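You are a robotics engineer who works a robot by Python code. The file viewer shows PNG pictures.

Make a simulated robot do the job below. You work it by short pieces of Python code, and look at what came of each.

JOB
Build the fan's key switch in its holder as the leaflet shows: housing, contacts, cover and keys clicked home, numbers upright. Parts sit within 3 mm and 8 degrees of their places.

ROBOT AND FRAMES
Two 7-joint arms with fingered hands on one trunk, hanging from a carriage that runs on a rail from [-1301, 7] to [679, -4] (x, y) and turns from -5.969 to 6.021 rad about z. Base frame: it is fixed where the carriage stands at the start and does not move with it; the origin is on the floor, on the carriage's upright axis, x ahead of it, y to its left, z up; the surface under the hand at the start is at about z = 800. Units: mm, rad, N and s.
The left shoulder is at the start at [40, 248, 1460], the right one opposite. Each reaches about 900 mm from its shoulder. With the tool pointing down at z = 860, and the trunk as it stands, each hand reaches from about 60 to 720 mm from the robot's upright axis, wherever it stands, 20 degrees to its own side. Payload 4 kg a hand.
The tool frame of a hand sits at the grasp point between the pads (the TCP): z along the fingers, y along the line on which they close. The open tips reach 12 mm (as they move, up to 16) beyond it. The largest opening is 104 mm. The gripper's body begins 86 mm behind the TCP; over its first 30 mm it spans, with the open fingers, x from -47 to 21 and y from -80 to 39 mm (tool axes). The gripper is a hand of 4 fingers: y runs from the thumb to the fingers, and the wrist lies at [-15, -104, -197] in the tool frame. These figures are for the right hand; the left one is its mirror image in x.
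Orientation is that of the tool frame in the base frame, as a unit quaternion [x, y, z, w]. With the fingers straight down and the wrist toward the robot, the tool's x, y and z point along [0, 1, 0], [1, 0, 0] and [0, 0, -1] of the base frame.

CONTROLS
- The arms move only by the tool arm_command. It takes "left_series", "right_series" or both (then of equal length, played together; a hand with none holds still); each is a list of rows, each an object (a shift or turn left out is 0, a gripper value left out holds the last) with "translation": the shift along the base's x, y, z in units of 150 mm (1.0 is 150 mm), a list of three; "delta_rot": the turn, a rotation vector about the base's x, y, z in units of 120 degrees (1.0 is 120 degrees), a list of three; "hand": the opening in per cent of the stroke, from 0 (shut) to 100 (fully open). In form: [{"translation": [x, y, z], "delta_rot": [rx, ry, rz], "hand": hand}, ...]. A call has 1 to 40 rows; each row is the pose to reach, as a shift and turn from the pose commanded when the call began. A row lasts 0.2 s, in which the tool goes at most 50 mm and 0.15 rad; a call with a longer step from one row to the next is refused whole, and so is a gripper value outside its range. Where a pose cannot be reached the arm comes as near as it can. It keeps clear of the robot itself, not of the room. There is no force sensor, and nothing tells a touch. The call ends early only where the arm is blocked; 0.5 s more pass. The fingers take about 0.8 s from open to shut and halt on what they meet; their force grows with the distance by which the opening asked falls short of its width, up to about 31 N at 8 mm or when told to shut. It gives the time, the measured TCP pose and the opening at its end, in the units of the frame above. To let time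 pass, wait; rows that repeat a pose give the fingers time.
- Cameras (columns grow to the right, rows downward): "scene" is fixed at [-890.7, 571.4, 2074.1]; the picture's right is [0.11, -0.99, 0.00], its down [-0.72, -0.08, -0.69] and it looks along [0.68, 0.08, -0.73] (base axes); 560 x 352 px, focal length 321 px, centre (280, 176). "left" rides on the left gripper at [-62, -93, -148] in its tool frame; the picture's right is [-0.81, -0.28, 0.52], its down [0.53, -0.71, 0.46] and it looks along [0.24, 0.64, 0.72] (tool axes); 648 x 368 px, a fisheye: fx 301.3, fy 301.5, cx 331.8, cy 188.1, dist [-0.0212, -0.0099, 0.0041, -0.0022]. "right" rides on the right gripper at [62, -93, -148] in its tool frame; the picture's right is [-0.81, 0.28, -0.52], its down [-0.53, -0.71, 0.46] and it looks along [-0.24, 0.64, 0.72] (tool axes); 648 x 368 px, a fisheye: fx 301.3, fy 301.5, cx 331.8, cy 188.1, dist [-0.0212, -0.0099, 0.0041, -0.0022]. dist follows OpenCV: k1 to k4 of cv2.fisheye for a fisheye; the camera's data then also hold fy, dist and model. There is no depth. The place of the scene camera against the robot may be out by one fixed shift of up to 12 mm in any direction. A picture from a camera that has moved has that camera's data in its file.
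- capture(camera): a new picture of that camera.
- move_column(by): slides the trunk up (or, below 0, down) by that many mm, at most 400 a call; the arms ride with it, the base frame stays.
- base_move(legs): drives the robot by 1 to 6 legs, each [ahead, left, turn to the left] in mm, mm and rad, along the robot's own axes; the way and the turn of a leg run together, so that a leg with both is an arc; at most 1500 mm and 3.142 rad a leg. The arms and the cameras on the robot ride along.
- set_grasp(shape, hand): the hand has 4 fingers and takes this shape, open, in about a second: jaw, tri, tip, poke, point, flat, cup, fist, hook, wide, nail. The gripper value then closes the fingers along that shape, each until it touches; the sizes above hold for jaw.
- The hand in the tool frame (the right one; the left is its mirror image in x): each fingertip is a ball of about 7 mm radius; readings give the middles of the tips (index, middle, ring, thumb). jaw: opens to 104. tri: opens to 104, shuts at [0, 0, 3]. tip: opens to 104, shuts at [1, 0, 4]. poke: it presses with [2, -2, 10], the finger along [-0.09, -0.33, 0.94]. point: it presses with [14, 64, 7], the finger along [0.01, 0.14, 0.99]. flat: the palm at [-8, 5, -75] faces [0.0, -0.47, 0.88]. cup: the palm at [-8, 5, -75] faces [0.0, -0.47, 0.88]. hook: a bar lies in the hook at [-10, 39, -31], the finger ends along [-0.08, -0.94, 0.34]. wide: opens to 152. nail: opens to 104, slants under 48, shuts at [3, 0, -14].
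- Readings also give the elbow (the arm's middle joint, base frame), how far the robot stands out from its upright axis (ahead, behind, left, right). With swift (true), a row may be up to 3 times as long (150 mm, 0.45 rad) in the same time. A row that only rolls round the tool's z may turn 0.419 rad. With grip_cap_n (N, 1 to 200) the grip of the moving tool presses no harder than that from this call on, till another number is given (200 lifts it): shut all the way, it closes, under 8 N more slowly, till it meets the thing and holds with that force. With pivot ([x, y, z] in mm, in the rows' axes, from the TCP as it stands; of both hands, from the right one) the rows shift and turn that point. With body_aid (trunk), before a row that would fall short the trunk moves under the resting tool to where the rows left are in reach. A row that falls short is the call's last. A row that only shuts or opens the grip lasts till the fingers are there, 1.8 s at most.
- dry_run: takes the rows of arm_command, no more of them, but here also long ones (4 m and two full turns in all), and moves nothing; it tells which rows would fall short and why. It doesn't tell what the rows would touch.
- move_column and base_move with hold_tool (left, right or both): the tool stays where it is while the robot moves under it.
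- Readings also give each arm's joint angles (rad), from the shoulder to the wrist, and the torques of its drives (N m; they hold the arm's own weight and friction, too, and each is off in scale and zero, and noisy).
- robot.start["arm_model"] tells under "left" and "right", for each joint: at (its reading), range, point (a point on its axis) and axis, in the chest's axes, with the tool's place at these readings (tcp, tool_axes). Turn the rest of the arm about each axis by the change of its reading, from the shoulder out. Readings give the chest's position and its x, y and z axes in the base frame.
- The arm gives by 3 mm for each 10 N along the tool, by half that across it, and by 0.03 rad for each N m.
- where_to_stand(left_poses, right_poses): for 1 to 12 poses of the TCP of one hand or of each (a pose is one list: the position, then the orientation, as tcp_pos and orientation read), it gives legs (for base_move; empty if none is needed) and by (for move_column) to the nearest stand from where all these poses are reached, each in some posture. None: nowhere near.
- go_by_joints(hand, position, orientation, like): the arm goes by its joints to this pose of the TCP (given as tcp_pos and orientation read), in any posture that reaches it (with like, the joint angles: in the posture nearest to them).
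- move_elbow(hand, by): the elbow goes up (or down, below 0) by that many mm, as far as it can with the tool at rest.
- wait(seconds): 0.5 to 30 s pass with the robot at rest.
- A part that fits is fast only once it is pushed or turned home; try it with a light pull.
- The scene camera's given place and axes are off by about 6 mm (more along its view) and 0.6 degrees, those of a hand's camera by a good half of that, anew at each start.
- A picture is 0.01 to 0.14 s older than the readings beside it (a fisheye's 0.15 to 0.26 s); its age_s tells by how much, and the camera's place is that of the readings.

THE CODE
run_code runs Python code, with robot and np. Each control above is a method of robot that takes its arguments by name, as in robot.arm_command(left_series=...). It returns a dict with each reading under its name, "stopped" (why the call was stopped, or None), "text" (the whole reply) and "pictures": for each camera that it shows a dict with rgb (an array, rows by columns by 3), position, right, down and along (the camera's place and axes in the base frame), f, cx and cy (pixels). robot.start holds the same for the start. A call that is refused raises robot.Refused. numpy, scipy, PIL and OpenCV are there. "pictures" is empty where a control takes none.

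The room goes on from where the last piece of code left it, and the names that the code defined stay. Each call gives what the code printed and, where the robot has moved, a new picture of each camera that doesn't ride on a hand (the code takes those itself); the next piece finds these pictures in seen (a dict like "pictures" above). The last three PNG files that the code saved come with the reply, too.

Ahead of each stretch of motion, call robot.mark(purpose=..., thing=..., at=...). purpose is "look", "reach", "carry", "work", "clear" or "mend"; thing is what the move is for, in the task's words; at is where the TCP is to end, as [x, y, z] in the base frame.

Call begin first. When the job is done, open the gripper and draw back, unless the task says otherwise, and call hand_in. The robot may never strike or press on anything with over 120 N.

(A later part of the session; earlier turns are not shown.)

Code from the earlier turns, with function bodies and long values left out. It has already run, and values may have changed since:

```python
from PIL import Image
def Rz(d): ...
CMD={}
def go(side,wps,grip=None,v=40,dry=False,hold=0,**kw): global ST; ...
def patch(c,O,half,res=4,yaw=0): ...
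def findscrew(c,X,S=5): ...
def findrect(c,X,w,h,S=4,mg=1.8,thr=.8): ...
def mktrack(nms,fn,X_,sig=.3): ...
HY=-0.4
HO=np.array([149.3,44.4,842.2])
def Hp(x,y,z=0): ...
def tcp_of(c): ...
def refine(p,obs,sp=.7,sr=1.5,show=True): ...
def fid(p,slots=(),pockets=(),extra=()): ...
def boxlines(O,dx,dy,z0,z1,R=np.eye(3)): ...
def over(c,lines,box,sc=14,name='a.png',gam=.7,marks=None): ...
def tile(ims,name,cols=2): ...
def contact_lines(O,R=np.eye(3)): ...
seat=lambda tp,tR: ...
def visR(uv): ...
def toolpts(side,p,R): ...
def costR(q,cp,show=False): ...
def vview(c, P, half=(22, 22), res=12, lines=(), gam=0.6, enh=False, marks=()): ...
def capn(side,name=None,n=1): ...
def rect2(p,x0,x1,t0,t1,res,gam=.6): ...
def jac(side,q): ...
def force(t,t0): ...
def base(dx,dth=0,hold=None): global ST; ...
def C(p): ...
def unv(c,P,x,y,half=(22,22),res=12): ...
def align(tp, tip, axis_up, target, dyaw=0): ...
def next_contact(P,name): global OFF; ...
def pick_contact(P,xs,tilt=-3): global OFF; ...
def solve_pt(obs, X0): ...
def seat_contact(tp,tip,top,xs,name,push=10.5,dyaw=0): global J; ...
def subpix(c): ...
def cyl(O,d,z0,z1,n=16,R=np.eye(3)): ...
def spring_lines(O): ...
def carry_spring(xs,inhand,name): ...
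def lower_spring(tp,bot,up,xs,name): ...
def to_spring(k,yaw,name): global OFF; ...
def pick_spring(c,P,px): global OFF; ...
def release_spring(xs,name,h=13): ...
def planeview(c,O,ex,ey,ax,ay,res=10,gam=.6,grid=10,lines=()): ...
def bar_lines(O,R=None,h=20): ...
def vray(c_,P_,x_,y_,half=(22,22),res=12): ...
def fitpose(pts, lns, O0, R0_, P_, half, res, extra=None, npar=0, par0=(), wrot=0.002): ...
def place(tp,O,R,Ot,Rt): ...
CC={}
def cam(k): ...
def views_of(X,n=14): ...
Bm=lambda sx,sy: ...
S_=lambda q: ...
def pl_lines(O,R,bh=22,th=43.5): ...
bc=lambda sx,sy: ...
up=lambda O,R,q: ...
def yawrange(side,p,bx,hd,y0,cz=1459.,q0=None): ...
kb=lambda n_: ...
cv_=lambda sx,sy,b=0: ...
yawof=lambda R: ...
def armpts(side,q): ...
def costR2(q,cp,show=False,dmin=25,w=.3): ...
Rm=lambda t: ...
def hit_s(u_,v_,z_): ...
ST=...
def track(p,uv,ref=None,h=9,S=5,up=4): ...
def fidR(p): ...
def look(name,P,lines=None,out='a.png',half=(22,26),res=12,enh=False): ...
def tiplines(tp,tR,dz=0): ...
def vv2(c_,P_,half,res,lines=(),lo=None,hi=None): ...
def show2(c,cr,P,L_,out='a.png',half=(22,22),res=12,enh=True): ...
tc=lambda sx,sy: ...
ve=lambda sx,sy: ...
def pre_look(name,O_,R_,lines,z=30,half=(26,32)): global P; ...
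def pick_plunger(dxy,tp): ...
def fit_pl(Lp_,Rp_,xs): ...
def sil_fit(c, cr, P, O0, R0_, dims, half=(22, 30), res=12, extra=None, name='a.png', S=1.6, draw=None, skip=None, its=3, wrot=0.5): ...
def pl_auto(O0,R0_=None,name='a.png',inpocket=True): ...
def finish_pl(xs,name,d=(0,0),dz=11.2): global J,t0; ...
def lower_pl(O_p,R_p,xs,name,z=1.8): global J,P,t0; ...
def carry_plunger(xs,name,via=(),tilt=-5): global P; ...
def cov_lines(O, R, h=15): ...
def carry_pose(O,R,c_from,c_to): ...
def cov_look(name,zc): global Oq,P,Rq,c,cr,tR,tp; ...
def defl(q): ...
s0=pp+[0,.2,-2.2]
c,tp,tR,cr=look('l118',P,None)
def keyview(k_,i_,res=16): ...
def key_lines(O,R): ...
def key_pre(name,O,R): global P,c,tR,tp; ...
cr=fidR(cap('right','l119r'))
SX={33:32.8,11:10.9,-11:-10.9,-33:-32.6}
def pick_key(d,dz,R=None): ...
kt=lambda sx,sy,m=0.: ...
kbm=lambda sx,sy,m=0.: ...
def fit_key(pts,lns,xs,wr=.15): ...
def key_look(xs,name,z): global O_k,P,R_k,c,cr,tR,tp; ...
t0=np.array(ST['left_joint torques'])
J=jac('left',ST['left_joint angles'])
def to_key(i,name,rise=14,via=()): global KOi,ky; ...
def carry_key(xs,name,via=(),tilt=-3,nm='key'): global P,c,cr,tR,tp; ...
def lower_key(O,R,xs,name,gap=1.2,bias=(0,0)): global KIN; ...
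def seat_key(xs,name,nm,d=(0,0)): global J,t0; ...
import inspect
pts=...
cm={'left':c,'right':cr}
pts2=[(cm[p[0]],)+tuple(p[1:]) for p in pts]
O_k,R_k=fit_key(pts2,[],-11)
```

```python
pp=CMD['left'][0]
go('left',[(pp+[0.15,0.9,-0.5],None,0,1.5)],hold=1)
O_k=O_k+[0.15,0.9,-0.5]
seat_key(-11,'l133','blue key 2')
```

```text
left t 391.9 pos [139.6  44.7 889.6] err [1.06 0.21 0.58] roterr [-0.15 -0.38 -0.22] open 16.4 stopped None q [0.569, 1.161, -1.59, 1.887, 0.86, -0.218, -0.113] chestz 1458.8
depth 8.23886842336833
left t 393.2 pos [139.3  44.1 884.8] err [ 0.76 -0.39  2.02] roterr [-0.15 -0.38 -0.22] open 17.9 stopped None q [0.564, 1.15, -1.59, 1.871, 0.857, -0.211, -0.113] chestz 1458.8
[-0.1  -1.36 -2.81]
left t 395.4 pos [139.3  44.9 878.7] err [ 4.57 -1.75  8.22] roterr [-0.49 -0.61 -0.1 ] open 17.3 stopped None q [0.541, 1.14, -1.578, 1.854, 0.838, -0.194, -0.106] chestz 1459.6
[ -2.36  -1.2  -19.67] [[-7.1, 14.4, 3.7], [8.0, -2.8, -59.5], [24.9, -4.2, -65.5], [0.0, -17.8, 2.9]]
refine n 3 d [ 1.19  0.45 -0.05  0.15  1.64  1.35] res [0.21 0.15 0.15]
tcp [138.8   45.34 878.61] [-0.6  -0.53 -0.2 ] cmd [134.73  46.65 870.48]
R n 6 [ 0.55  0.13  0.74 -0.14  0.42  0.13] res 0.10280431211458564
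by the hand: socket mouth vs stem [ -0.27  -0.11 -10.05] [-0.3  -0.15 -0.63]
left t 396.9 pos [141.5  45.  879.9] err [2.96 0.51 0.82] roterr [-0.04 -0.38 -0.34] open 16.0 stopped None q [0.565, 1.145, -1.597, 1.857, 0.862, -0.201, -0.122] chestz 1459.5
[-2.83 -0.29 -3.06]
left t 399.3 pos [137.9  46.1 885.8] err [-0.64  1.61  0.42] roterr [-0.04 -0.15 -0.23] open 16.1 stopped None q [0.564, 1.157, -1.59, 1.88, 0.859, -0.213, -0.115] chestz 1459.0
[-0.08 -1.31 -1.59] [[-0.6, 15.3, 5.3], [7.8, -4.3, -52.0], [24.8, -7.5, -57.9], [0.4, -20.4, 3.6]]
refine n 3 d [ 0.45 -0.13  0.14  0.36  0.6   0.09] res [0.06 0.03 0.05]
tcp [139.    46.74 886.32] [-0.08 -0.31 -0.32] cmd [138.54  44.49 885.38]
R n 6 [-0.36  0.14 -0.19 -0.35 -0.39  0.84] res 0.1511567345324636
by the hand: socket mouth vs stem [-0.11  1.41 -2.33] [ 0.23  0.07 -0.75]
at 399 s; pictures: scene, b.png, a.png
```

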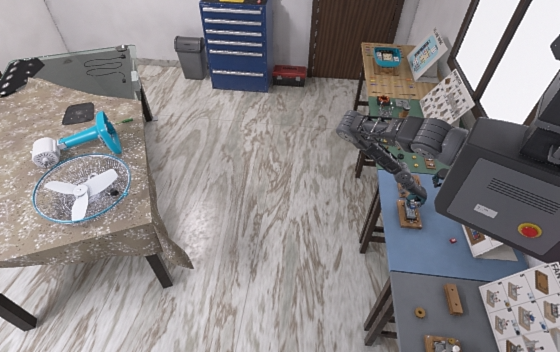

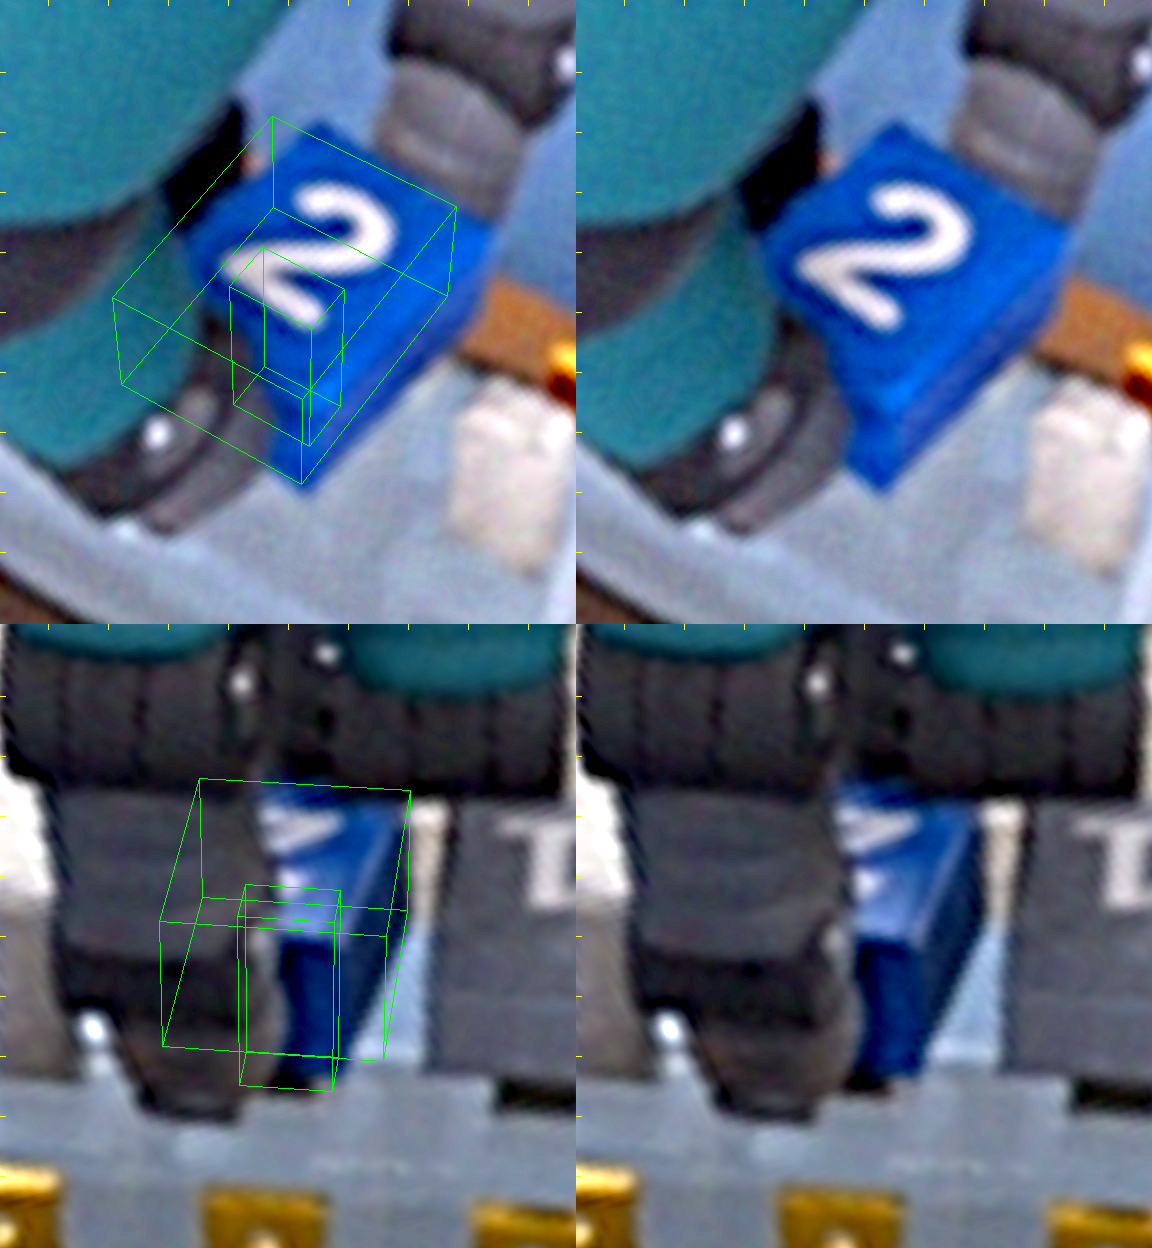

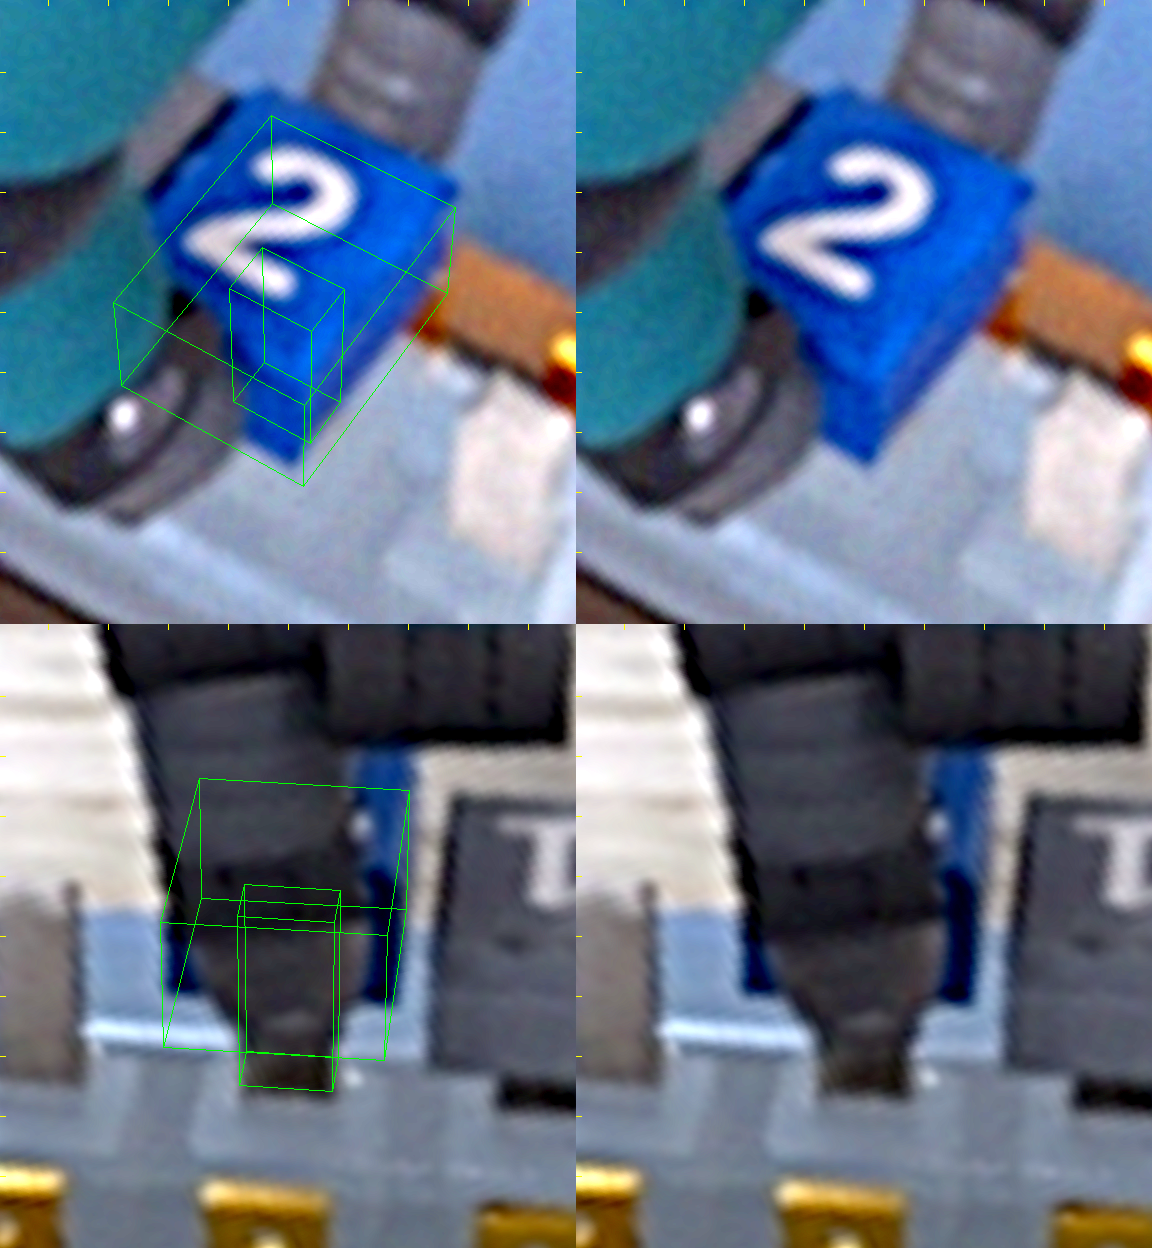

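```python
print([k for k in CC if k[:3] in('l12','l13')])
pts=[(c,268,88,kt(1,-1)),(c,460,186,kt(-1,-1)),(c,292,465,kbm(-1,1)),(c,295,378,kt(-1,1)),
(cr,165,368,kbm(-1,-1)),(cr,392,378,kbm(1,-1)),(cr,392,244,kt(1,-1))]
O2,R2=fit_key(pts,[],-11)
print(O2-Hp(-10.9,1.8,0))
vv2(cr,Hp(0,4,22),(62,30),12,[]).save('c.png')
```

```text
['l120', 'l120r', 'l121', 'l121r', 'l122', 'l122r', 'l123', 'l123r', 'l124', 'l124r', 'l125', 'l125r', 'l126', 'l126r', 'l127', 'l127r', 'l128', 'l128r', 'l129a', 'l129ar', 'l129b', 'l129br', 'l130', 'l130r', 'l131', 'l131r', 'l132', 'l132r', 'l133a', 'l133ar', 'l133b', 'l133br']
O [138.23  47.41 885.52] rot [ 1.21 -1.98 -0.7 ] par [] res [ 0.2 -0.1  0.2  0.5  0.1  0.1  0.1  0.   0.  -0.2  0.  -0.1  0.1  0.   0.  -0.2  0.1  0.2 -0.4 -0.2 -0.3]
socket mouth vs stem [ 0.23  1.38 -2.17] pinch [ 0.44  1.74 -3.74]
[-0.18  1.13 43.32]
at 399 s; pictures: a.png, c.png
```

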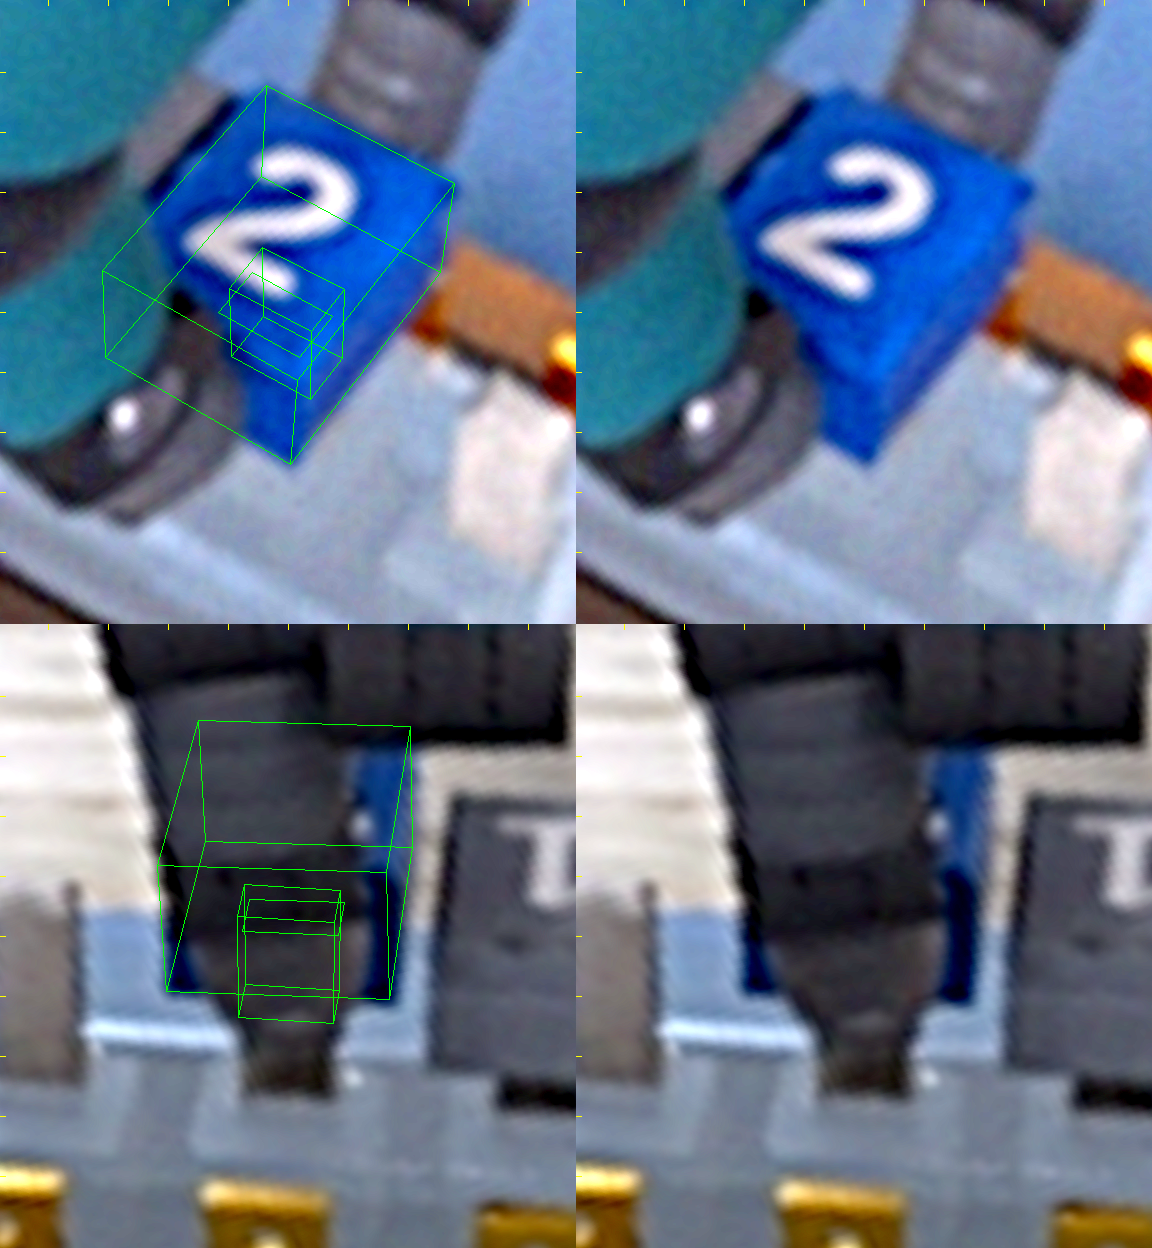

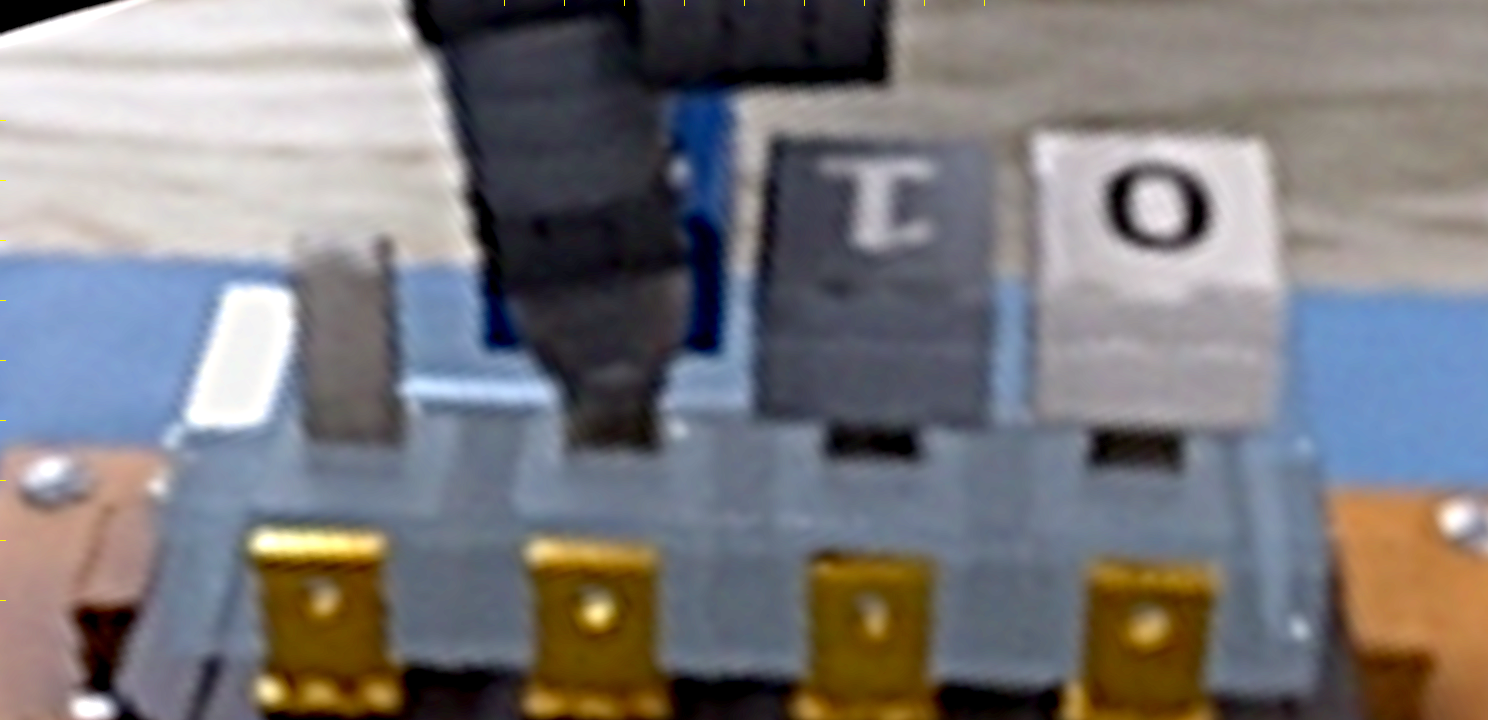

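```python
def sh(n,xs,z,out):
    P_=Hp(xs,1.8,z-8); show2(CC[n],CC[n+'r'],P_,key_lines(Hp(SX[xs],1.8,z),Rz(HY))+boxlines(Hp(SX[xs],1.8,33.5),8,5,-17,0,Rz(HY)),out,(24,26),12)
sh('l128',11,46.7,'a.png'); sh('l129a',11,38.3,'b.png'); sh('l129b',11,38.3,'c.png')
```

```text
at 399 s; pictures: a.png, b.png, c.png
```

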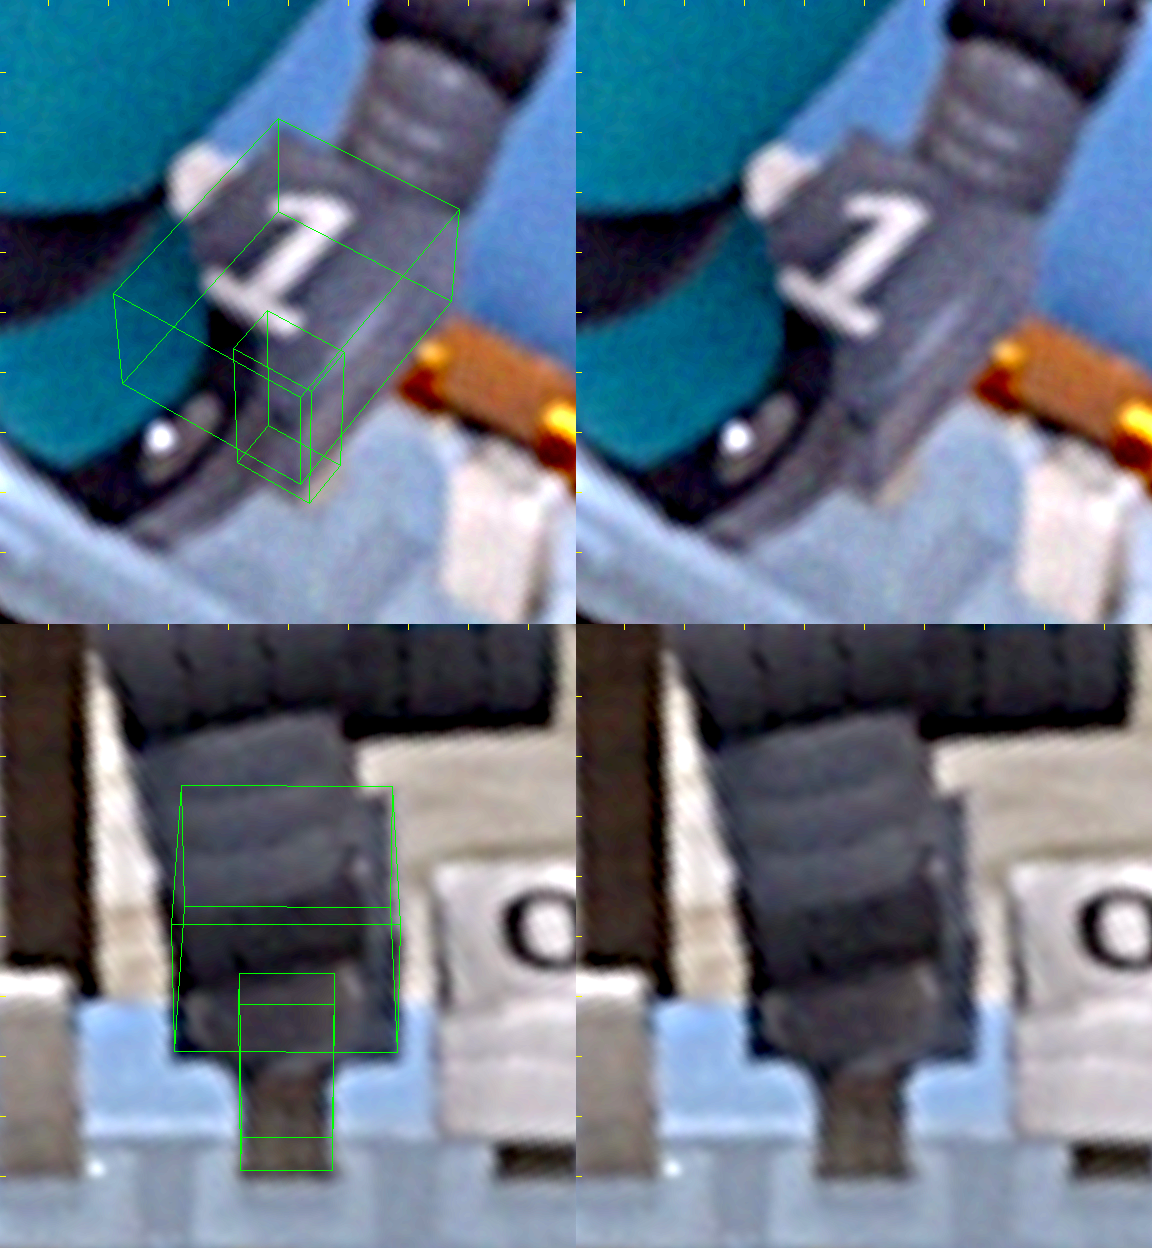

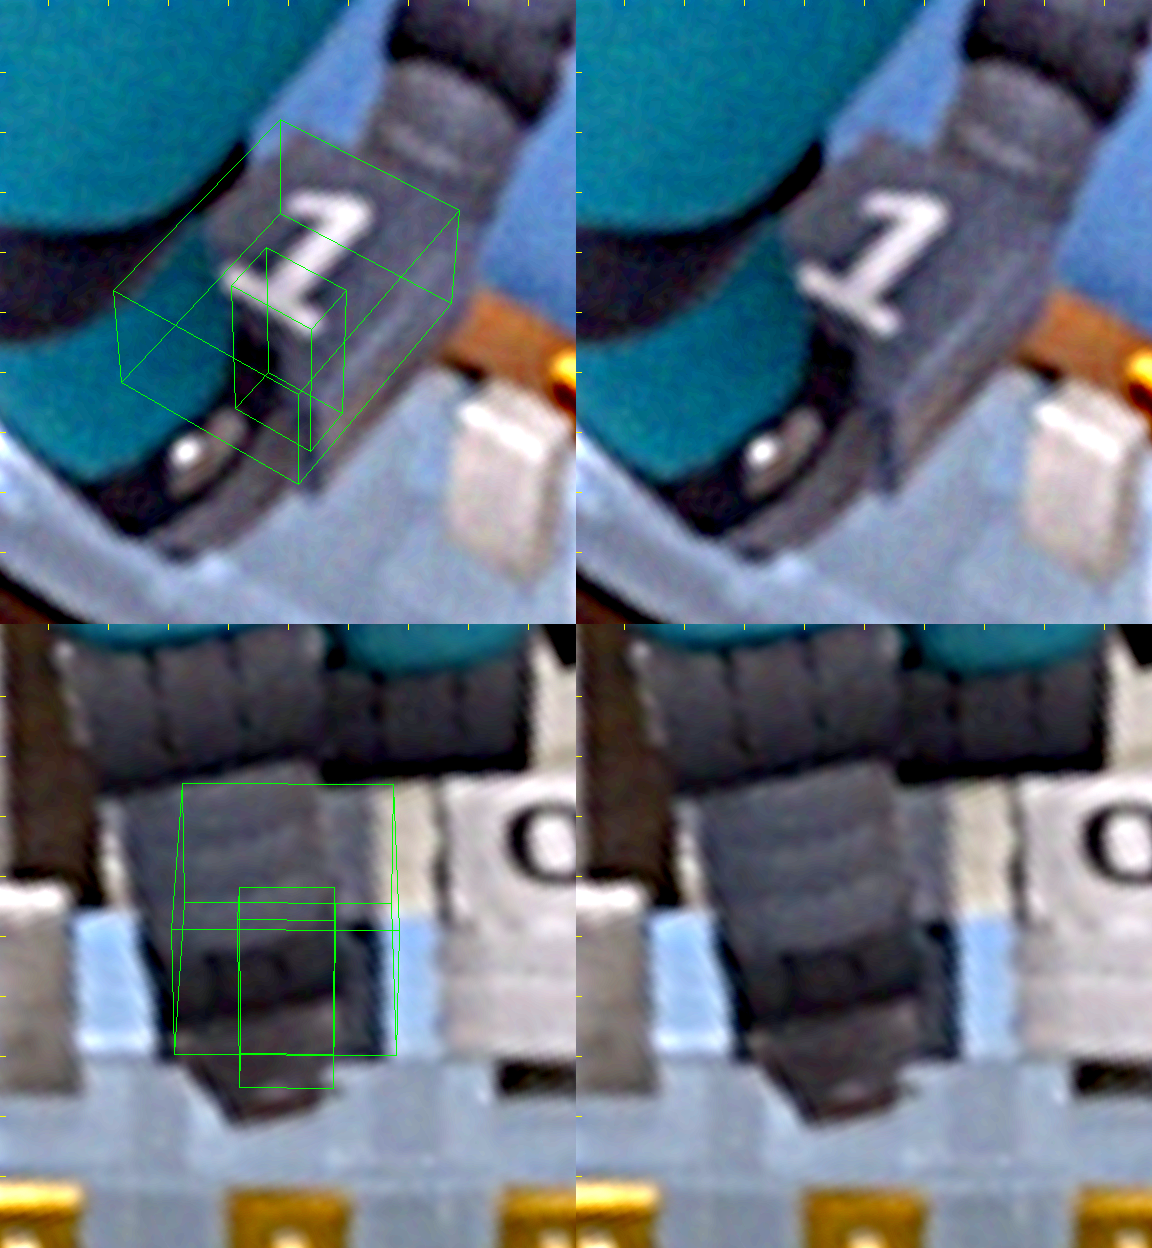

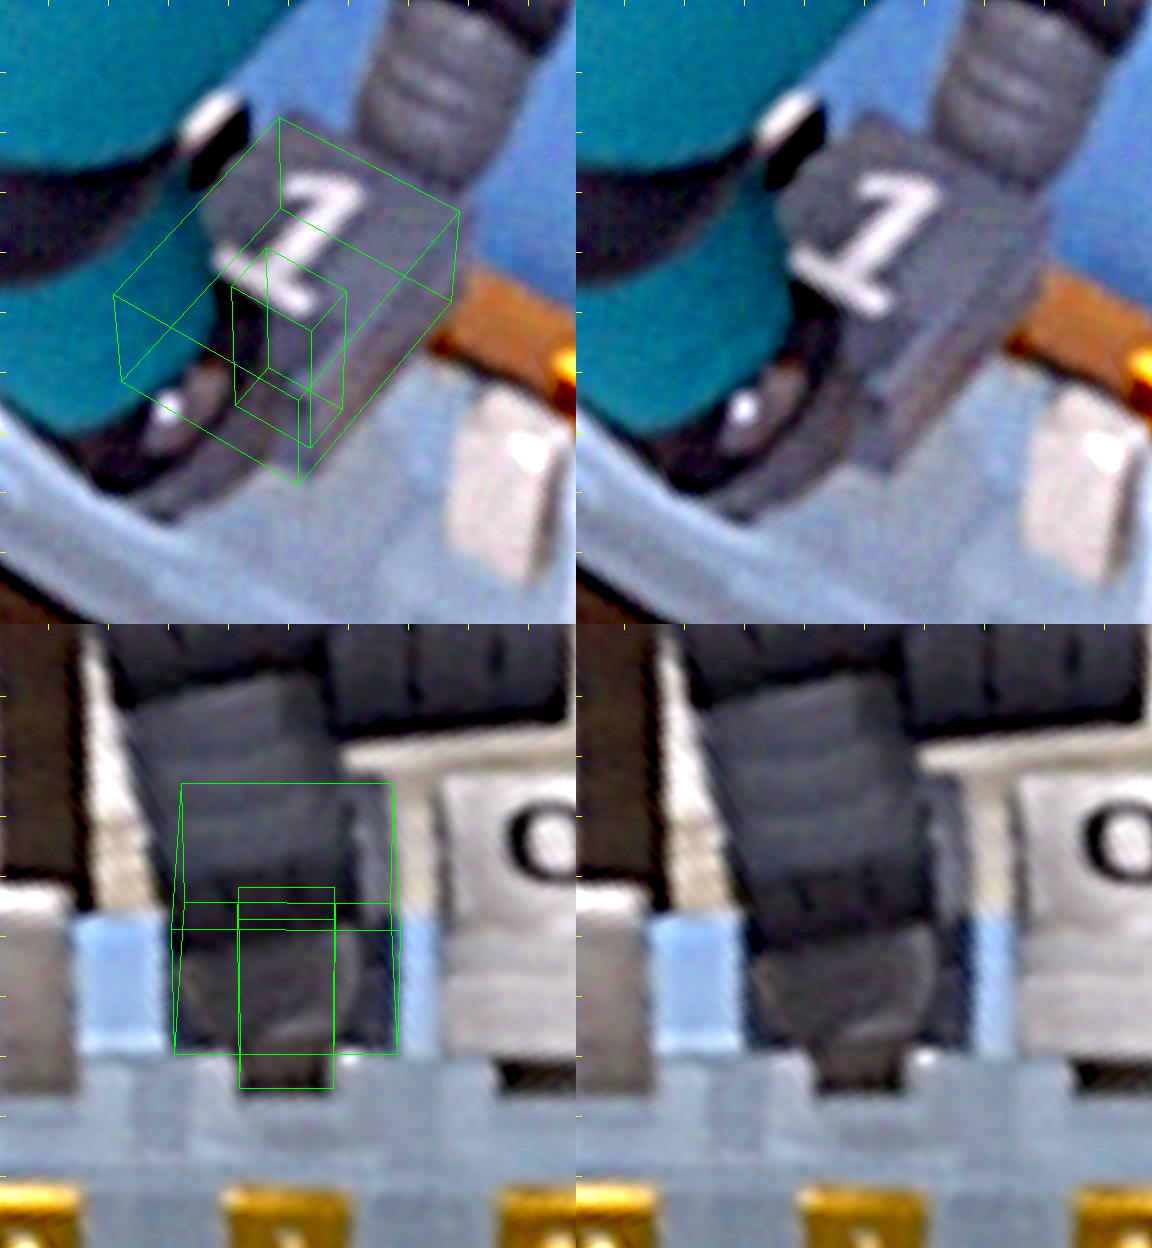

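```python
O_k,R_k=O2,R2; KIN=(O2,R2,c)
pp,RR=place(tp,O2,R2,Hp(SX[-11],1.8,45.5+1.5),Rz(HY)); print(pp-CMD['left'][0], tp-CMD['left'][0])
robot.mark(purpose='mend',thing='blue key 2',at=pp.tolist())
p0=CMD['left'][0]
go('left',[(p0+[0,0,.1],None,0,.05),(p0+[0,-.5,7],None,0,5),(pp+[0,0,1.5],RR,0,1.5),(pp,None,0,1.5)],hold=3,grip_cap_n=8); print(ST['left_fingertips'])
key_look(-11,'l134',47)
```

```text
[ 0.21 -1.11  3.67] [0.46 2.25 0.94]
left t 402.5 pos [138.5  43.6 889.4] err [-0.25  0.22  0.35] roterr [-0.1  -0.53 -0.06] open 16.9 stopped None q [0.642, 1.161, -1.676, 1.873, 0.993, -0.169, -0.195] chestz 1459.0
[[-0.3, 14.7, 3.9], [8.1, -2.5, -58.3], [24.9, -3.8, -65.0], [0.6, -18.3, 2.4]]
refine n 3 d [ 0.68  1.02 -0.16 -0.79  0.67 -0.44] res [0.12 0.1  0.07]
tcp [138.89  44.91 889.87] [-0.1  -0.56 -0.16] cmd [138.75  43.38 889.05]
R n 6 [-0.43  0.11 -0.21 -0.46 -0.35  0.54] res 0.1037497576374733
by the hand: socket mouth vs stem [-0.27 -0.71  1.38] [-0.01 -0.24 -0.25]
at 403 s; pictures: scene, a.png
```

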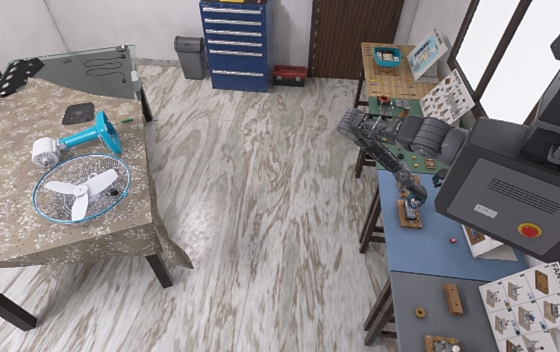

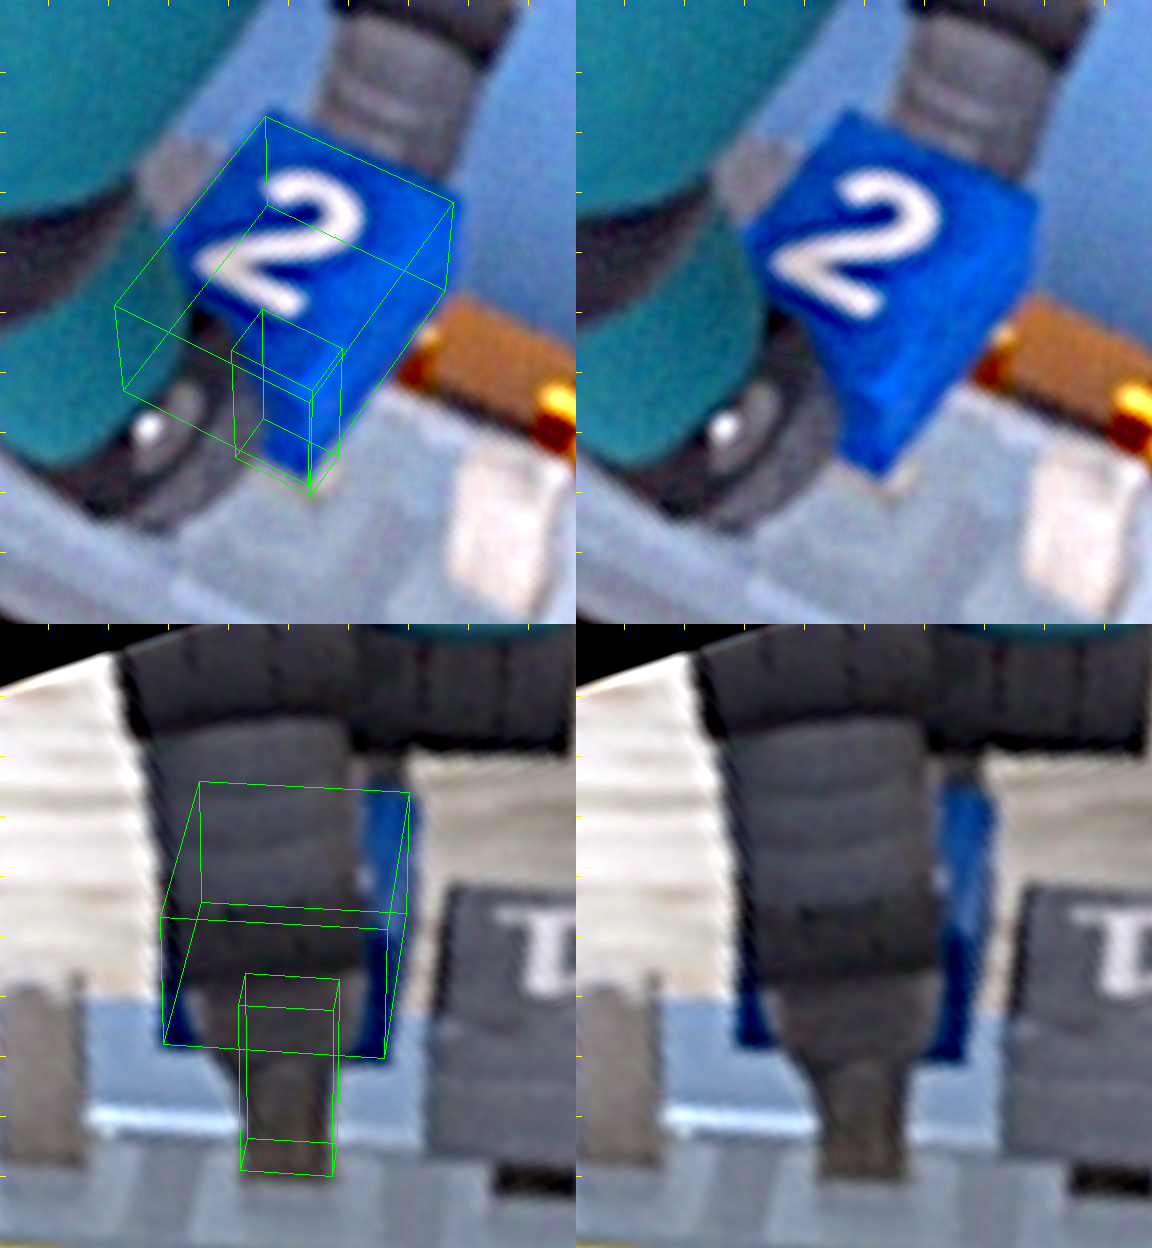

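```python
def press_key(xs,name,nm,d=(0,0),over=9,capn=11):
    global t0,J,s0
    depth=O_k[2]-(HO[2]+38.3); print('depth',depth)
    t0=np.array(ST['left_joint torques']); J=jac('left',ST['left_joint angles']); pp=CMD['left'][0]+[d[0],d[1],0]
    s0=pp+[0,0,-depth]; robot.mark(purpose='work',thing=nm,at=s0.tolist())
    go('left',[(pp+[0,0,-.6],None,0,1),(s0+[0,0,2],None,0,1.5)],hold=1); F=force(ST['left_joint torques'],t0); print(F,ST['left_fingertips'])
    if F[2]<-4: print('resists'); return key_look(xs,name+'a',40.3)
    go('left',[(s0,None,0,2),(s0+over*np.array([-.37,.21,-1]),None,0,2)],hold=2,grip_cap_n=capn); print(force(ST['left_joint torques'],t0),ST['left_fingertips'])
    key_look(xs,name+'a',38.3)
def pull_key(xs,name):
    sN=s0+[0,0,-1.7]
    go('left',[(sN,None,0,4)],hold=1); print(force(ST['left_joint torques'],t0))
    go('left',[(sN+[0,0,.1],None,0,.05),(sN+[0,0,6.3],None,0,1.5)],hold=3,grip_cap_n=1.5); print(force(ST['left_joint torques'],t0),ST['left_fingertips'])
    key_look(xs,name+'b',38.3)
press_key(-11,'l135','blue key 2',d=(0.1,0.5))
```

```text
depth 8.584770100853575
left t 403.8 pos [137.9  44.5 883.6] err [-0.95  0.62  1.14] roterr [-0.1  -0.53 -0.06] open 17.3 stopped None q [0.641, 1.148, -1.681, 1.854, 0.997, -0.159, -0.201] chestz 1459.0
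[ 0.54 -0.97 -1.88] [[-0.3, 14.7, 3.9], [8.1, -2.5, -58.3], [25.0, -4.7, -66.4], [1.5, -19.3, 3.3]]
left t 405.5 pos [137.6  44.8 878.5] err [ 2.08 -0.97  7.04] roterr [-0.22 -0.19 -0.17] open 17.8 stopped None q [0.644, 1.136, -1.698, 1.833, 1.009, -0.141, -0.211] chestz 1459.6
[ -0.2   -0.25 -12.95] [[-0.3, 14.7, 3.9], [7.6, -1.7, -59.1], [25.0, -4.7, -66.4], [2.5, -18.3, 2.3]]
refine n 3 d [ 1.    0.76 -0.29 -0.72  1.09  0.47] res [0.04 0.02 0.1 ]
tcp [137.42  45.39 878.19] [-0.26 -0.35 -0.16] cmd [135.52  45.77 871.46]
R n 6 [ 0.06  0.02  0.1  -0.52  0.04  0.49] res 0.07907170090238935
by the hand: socket mouth vs stem [ -1.79  -0.27 -10.3 ] [-0.17 -0.03 -0.25]
at 406 s; pictures: scene, a.png
```

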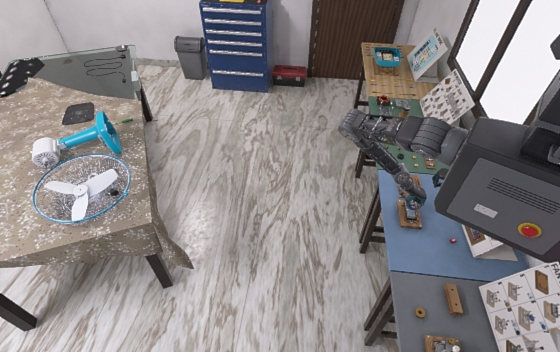

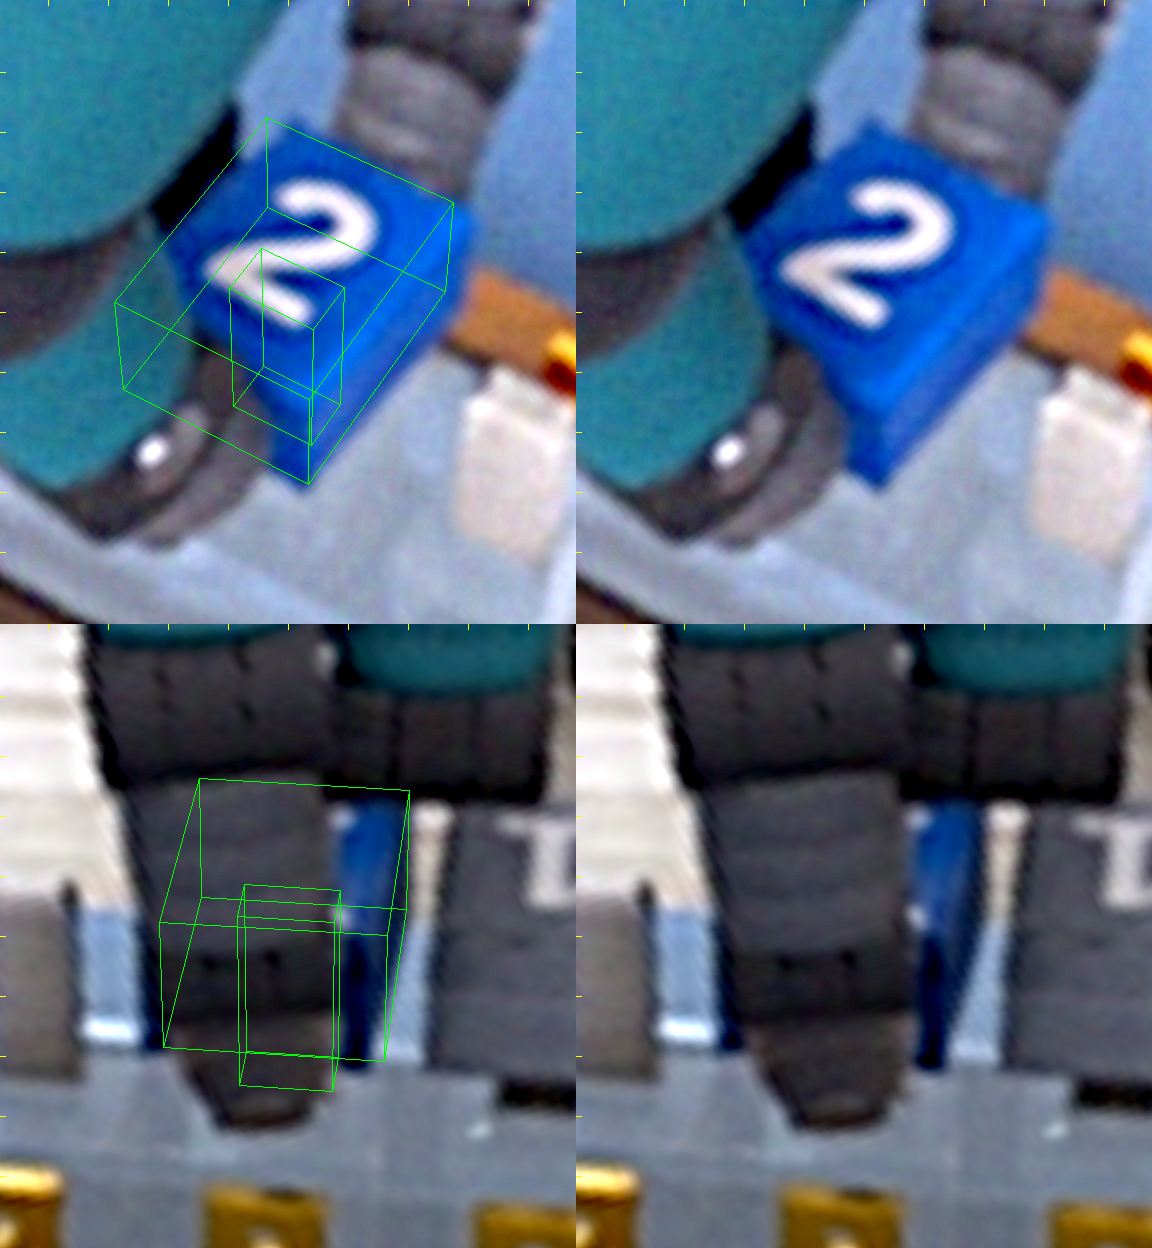

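```python
pp,R_=CMD['left']
go('left',[(pp+[0.5,0.5,-3],Rz(2.5)@R_,0,1)],hold=2,grip_cap_n=12); print(force(ST['left_joint torques'],t0),ST['left_fingertips'])
key_look(-11,'l136a',38.3); Image.open('a.png').save('b.png')
s0=s0+[0.4,0,-1.0]
pull_key(-11,'l136')
```

```text
left t 408.8 pos [138.4  44.4 876.5] err [ 2.38 -1.87  8.04] roterr [-0.26 -0.15 -0.15] open 18.1 stopped None q [0.538, 1.138, -1.58, 1.836, 0.915, -0.164, -0.124] chestz 1459.6
[ -0.1    1.22 -17.46] [[-0.3, 14.7, 3.9], [7.6, -1.7, -59.1], [25.0, -4.7, -66.4], [2.5, -18.3, 2.3]]
refine n 3 d [ 0.93  0.77  0.06 -0.5   1.03 -0.01] res [0.08 0.07 0.09]
tcp [139.5   45.11 877.29] [-0.23 -0.3  -0.19] cmd [136.02  46.27 868.46]
R n 6 [ 0.43 -0.01  0.22 -0.29  0.15  0.01] res 0.1421544473858205
by the hand: socket mouth vs stem [  0.25  -0.58 -11.2 ] [-0.15  0.02  2.22]
left t 409.7 pos [139.6  45.4 879.9] err [0.35 1.52 2.14] roterr [-0.26 -0.15 -0.15] open 17.3 stopped None q [0.552, 1.145, -1.588, 1.843, 0.929, -0.166, -0.131] chestz 1458.9
[ 1.09 -0.14 -3.04]
left t 411.8 pos [138.8  46.5 882.4] err [-0.45  2.62 -1.66] roterr [-0.15 -0.15 -0.15] open 17.1 stopped None q [0.548, 1.155, -1.581, 1.857, 0.923, -0.173, -0.126] chestz 1459.1
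[0.74 1.25 4.01] [[0.3, 15.9, 4.9], [8.9, -4.5, -51.4], [24.7, -5.6, -57.1], [1.7, -19.8, 2.9]]
refine n 3 d [ 0.91  0.3  -0.12 -0.14  1.12  0.38] res [0.05 0.03 0.12]
tcp [139.28  46.24 883.27] [-0.29 -0.19 -0.18] cmd [139.25  43.88 884.06]
R n 6 [-0.35  0.   -0.43 -0.5  -0.6   0.56] res 0.1669010846900392
by the hand: socket mouth vs stem [ 0.01  0.54 -5.22] [-0.21  0.13  2.23]
at 412 s; pictures: scene, b.png, a.png
```

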